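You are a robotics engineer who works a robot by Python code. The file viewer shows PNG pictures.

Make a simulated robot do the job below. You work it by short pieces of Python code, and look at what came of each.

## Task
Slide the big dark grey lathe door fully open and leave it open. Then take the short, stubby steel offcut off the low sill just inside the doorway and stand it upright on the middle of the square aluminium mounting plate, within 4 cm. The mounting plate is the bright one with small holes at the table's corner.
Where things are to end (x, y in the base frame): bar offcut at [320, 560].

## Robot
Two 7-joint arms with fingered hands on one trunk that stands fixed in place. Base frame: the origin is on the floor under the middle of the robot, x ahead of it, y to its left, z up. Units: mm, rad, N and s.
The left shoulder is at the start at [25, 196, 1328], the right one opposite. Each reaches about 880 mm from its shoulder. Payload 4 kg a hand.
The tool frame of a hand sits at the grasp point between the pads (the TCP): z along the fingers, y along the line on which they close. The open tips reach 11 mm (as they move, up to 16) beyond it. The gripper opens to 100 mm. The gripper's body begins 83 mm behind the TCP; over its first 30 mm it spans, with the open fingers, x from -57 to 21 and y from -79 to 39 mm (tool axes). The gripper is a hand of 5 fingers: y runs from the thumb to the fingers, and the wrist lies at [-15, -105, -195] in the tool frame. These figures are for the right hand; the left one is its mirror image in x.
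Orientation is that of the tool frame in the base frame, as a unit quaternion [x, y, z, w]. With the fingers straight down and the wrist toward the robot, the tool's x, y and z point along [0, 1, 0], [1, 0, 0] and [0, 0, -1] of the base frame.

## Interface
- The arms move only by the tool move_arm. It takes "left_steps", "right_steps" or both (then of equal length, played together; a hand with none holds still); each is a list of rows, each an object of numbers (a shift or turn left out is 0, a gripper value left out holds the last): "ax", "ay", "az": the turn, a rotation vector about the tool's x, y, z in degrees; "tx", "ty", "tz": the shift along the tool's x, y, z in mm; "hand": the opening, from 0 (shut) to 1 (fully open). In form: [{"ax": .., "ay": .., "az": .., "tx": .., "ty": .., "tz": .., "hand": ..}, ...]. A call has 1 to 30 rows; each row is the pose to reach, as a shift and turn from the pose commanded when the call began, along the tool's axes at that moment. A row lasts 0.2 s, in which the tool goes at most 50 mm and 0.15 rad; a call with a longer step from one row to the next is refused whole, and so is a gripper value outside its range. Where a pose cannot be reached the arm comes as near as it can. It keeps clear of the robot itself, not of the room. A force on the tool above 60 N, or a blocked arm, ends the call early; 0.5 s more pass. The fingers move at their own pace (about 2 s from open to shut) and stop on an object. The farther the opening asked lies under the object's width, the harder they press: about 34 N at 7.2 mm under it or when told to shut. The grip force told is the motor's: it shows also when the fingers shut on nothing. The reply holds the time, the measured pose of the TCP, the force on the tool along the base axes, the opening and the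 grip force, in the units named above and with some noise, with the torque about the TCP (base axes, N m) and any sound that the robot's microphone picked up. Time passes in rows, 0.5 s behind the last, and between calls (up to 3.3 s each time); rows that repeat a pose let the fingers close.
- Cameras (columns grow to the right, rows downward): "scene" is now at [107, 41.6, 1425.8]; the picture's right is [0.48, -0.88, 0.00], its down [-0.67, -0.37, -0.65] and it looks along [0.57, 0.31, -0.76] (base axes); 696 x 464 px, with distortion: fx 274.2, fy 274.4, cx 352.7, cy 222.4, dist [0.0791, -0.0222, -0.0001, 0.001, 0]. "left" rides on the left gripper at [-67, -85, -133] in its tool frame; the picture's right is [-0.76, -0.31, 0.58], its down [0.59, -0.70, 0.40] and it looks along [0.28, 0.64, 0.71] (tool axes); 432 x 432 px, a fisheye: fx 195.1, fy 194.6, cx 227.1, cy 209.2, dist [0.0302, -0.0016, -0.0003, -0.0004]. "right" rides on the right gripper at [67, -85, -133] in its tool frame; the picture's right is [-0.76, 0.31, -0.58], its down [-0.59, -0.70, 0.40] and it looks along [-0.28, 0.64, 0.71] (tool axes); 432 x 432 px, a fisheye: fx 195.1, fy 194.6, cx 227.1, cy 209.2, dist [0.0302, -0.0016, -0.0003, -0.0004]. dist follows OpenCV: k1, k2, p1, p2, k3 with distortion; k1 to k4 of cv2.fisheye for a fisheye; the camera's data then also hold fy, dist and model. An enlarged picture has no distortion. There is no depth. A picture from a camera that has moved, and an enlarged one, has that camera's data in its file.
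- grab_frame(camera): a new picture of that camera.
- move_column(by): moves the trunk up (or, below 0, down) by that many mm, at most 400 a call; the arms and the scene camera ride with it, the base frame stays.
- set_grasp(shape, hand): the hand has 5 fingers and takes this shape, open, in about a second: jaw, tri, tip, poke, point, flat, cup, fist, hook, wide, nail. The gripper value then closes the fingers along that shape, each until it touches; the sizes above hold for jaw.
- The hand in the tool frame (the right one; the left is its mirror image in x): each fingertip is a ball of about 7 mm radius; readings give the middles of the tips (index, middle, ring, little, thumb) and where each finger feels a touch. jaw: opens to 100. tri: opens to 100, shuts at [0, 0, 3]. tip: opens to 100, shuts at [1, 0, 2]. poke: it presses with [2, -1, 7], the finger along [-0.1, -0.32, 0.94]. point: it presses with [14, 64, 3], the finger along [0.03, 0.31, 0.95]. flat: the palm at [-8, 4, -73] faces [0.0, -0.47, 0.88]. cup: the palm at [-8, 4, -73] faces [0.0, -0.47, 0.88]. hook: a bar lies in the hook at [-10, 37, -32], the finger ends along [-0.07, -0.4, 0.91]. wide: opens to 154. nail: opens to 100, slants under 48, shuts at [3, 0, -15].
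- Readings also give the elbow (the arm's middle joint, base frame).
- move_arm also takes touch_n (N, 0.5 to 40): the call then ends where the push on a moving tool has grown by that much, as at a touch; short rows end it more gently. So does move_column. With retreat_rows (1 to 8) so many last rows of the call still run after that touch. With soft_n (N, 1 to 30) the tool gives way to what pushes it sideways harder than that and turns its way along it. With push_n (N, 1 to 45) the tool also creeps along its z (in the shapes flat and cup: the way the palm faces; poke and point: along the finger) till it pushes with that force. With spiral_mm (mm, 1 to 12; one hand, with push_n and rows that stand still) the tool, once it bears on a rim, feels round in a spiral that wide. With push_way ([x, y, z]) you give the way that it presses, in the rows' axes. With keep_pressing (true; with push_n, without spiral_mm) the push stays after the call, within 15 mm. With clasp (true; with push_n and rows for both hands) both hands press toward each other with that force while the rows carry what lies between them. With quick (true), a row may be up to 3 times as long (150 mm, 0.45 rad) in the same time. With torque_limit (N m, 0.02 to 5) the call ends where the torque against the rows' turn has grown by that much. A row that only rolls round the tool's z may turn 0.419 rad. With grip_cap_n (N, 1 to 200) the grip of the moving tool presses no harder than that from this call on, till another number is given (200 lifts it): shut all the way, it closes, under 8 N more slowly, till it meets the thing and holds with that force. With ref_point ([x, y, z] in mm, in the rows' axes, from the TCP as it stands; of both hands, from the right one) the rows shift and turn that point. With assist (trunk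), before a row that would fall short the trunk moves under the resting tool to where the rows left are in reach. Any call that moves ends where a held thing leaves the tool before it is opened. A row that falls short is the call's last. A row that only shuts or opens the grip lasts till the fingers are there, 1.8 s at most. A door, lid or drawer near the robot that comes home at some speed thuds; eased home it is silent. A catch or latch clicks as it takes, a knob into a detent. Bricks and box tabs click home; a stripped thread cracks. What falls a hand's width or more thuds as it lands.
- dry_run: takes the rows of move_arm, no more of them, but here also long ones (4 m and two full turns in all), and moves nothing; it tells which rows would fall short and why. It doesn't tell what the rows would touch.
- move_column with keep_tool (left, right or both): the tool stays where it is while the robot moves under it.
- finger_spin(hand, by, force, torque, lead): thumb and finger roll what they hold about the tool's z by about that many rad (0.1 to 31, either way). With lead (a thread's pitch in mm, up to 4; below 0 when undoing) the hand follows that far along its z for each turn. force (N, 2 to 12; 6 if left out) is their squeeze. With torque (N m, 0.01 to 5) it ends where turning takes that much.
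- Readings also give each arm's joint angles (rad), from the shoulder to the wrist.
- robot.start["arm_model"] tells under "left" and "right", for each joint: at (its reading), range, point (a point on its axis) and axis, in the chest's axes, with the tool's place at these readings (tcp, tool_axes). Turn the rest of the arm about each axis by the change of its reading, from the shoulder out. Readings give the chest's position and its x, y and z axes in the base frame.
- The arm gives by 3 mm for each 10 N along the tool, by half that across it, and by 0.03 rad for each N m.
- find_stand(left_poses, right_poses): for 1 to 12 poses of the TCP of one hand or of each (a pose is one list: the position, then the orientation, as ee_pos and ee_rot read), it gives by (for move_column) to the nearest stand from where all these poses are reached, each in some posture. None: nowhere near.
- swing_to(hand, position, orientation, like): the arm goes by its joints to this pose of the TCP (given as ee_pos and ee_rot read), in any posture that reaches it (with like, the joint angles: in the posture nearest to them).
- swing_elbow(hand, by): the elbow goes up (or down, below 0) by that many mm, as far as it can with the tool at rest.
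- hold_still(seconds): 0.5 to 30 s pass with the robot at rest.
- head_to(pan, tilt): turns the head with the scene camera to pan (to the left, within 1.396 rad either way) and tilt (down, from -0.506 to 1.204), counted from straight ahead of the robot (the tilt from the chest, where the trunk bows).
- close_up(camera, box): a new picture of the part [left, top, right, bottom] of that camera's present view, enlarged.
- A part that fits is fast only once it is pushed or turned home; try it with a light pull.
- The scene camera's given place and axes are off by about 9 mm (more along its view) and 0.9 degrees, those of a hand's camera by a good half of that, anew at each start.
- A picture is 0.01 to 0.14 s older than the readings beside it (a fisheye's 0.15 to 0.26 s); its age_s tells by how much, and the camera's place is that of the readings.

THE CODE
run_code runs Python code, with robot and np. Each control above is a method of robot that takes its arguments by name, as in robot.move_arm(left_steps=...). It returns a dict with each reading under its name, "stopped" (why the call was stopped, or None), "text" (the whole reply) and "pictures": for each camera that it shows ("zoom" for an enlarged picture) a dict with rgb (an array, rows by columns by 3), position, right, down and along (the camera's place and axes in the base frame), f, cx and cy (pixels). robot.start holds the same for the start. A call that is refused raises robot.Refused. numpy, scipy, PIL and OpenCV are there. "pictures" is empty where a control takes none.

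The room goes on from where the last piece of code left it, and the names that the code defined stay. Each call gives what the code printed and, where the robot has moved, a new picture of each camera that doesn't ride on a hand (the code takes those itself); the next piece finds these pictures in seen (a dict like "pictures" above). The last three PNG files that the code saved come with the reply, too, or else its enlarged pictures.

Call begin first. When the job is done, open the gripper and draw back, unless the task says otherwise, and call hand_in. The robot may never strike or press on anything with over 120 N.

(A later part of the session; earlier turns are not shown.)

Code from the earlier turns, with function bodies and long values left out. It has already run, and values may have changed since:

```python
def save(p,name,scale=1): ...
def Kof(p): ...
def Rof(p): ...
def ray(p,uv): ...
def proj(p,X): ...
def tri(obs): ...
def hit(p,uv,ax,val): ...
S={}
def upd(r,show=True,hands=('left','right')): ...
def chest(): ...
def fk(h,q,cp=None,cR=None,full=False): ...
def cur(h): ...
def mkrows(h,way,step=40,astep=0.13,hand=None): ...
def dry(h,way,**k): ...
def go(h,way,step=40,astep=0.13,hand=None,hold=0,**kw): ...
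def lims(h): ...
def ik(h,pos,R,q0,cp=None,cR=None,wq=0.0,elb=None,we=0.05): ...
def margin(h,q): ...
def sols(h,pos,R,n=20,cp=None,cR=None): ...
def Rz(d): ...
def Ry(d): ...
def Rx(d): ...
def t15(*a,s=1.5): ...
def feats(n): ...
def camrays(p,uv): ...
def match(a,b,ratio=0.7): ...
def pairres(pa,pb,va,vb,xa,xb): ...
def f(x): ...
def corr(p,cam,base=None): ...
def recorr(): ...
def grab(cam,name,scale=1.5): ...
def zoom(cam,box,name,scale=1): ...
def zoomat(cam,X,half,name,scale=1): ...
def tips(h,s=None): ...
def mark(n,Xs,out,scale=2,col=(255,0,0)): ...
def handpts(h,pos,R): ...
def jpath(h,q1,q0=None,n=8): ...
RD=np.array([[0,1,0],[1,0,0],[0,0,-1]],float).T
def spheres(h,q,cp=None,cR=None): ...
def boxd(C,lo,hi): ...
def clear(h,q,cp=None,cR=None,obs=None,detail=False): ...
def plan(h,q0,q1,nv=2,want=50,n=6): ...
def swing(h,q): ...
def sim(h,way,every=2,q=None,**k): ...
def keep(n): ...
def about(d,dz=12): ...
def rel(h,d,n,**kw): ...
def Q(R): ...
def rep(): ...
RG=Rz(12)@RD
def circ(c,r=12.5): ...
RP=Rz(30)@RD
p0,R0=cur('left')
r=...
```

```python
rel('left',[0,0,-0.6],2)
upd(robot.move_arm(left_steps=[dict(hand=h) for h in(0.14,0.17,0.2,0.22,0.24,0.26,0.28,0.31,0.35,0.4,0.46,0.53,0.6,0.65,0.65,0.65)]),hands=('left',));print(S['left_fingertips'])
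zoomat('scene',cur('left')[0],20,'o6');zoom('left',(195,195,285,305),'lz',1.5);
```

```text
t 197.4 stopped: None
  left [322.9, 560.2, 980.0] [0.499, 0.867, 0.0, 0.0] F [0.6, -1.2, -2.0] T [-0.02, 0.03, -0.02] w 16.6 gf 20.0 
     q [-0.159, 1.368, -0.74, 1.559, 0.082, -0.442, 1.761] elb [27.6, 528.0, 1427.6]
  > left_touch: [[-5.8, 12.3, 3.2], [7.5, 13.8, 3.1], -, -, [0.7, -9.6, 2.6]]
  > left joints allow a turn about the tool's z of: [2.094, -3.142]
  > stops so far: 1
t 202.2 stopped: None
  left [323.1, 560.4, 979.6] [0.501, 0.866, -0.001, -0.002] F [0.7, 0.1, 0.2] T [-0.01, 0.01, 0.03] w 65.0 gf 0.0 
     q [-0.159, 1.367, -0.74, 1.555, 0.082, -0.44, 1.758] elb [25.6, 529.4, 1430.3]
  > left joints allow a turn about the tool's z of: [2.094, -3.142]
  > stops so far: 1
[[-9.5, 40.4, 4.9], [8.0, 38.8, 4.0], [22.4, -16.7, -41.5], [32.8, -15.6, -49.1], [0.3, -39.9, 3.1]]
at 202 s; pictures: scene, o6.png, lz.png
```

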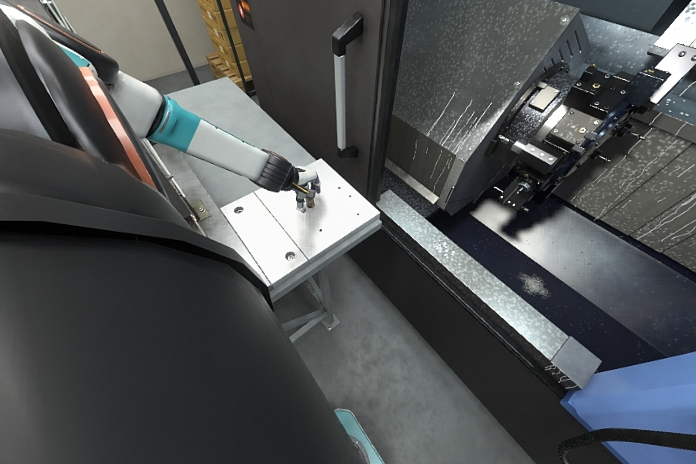

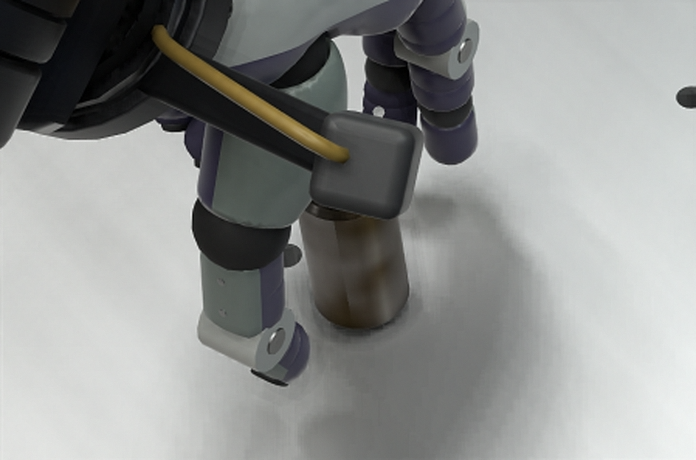

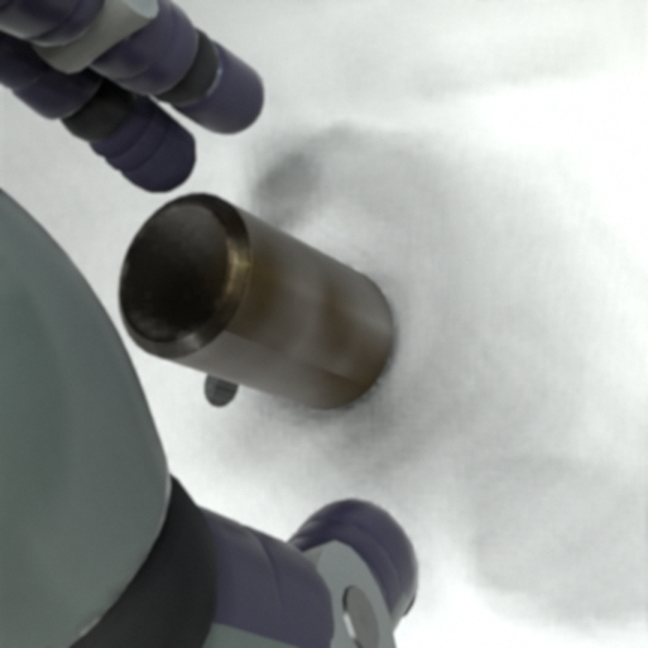

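```python
r=rel('left',[0,0,70],14)
if not r['stopped']:
    way=[([360,530,1130],RP),([450,330,1220],RG)]
    sim('left',way,every=3)
    r=go('left',way,step=25,hand=1.0);rep()
robot.hold_still(seconds=2)
zoomat('scene',[323,560,970],25,'f1')
upd(robot.head_to(pan=0.35,tilt=0.75),False)
zoomat('scene',[570,640,960],50,'f2')
upd(robot.head_to(pan=-0.2,tilt=0.6),False);grab('scene','f3',1)
upd(robot.head_to(pan=0.7,tilt=0.65),False)
```

```text
t 205.5 stopped: None
  left [321.8, 559.2, 1048.7] [0.5, 0.866, 0.0, -0.001] F [-0.4, 0.0, -0.3] T [0.02, 0.04, -0.03] w 65.0 gf 0.1 
     q [-0.225, 1.606, -0.73, 1.754, 0.103, -0.466, 1.923] elb [42.6, 540.5, 1504.1]
  > left joints allow a turn about the tool's z of: [0.349, -2.618]
  > stops so far: 1
0 [ 335.  549. 1076.] e 0.000 m 0.69 [-0.21  1.66 -0.7   1.82  0.19 -0.5   1.88] elb [  45.  540. 1524.] [('table', 104), ('conv3', 118)]
3 [ 375.  497. 1145.] e 0.000 m 0.51 [-0.23  1.77 -0.52  2.    0.45 -0.63  1.69] elb [  58.  536. 1561.] [('conv3', 122), ('handle', 145)]
6 [ 420.  397. 1190.] e 0.000 m 0.37 [-0.14  1.34 -0.14  2.14  0.66 -1.1   1.07] elb [  38.  529. 1430.] [('conv3', 129), ('door', 166)]
8 [ 450.  330. 1220.] e 0.000 m 0.34 [ 0.24  1.13 -0.34  2.17  0.66 -1.34  0.92] elb [  84.  502. 1372.] [('conv3', 156), ('conv2', 180)]
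t 208.8 stopped: None
  left [449.4, 329.9, 1222.4] [0.629, 0.777, 0.001, 0.0] F [-0.4, 0.6, -0.1] T [0.02, 0.01, 0.01] w 98.8 gf 0.1 
     q [-0.829, 2.005, 0.34, 2.18, 0.695, -0.822, 1.618] elb [154.7, 502.8, 1599.7]
  > left joints allow a turn about the tool's z of: [3.142, -2.094]
  > stops so far: 1
  chest [-1.1, 0.0, 1515.8] [1.0, -0.0001, -0.0005] L [('conv3', 163), ('door', 199), ('self', 240)] R [('self', 100), ('cable', 123)]
at 215 s; pictures: scene, f1.png, f2.png, f3.png
```

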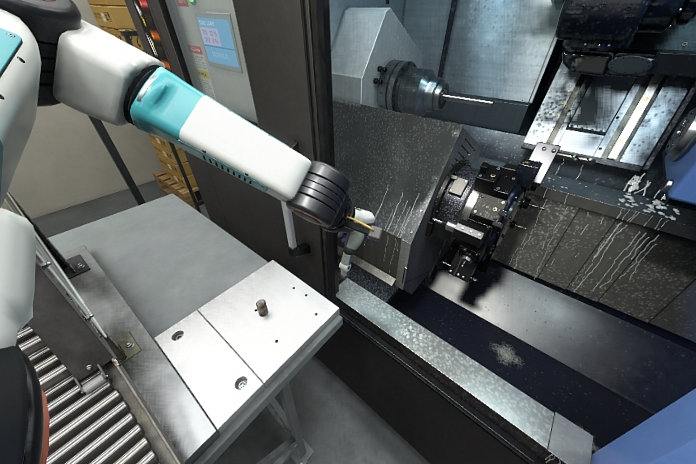

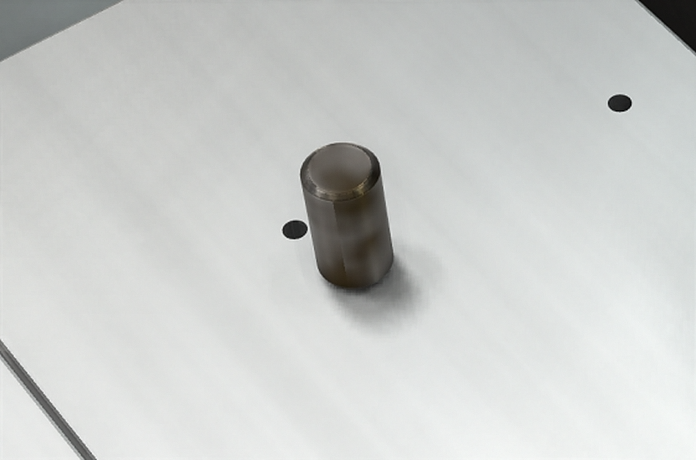

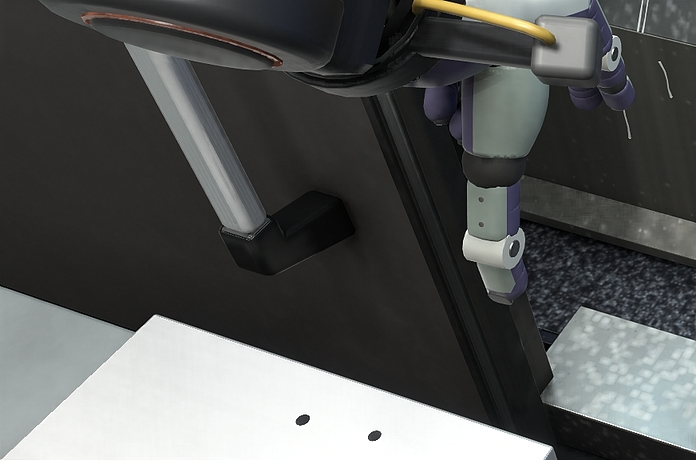

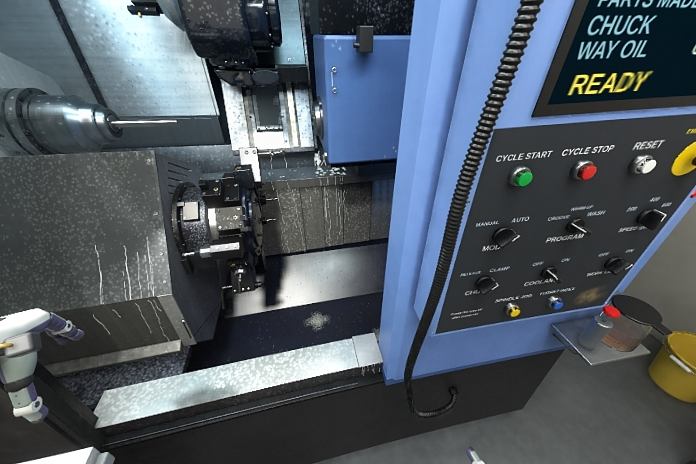

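```python
print('offcut top',hit('f1',(340,167),2,996.5))
print('bracket',hit('f2',(355,230),0,600),'at the stop it was',hit('d4',(307,167),0,600))
print('left hand',S['left_ee_pos'],S['left_gripper_width'],'right',S['right_ee_pos'])
```

```text
offcut top [325.332 562.029 996.5  ]
bracket [600.    669.162 919.584] at the stop it was [600.    669.041 918.219]
left hand [449.2, 330.2, 1222.3] 98.8 right [293.7, -268.6, 895.8]
at 215 s; pictures: none, as the robot has not moved
```

Request:
hand_in()

```text
Handed in.
```

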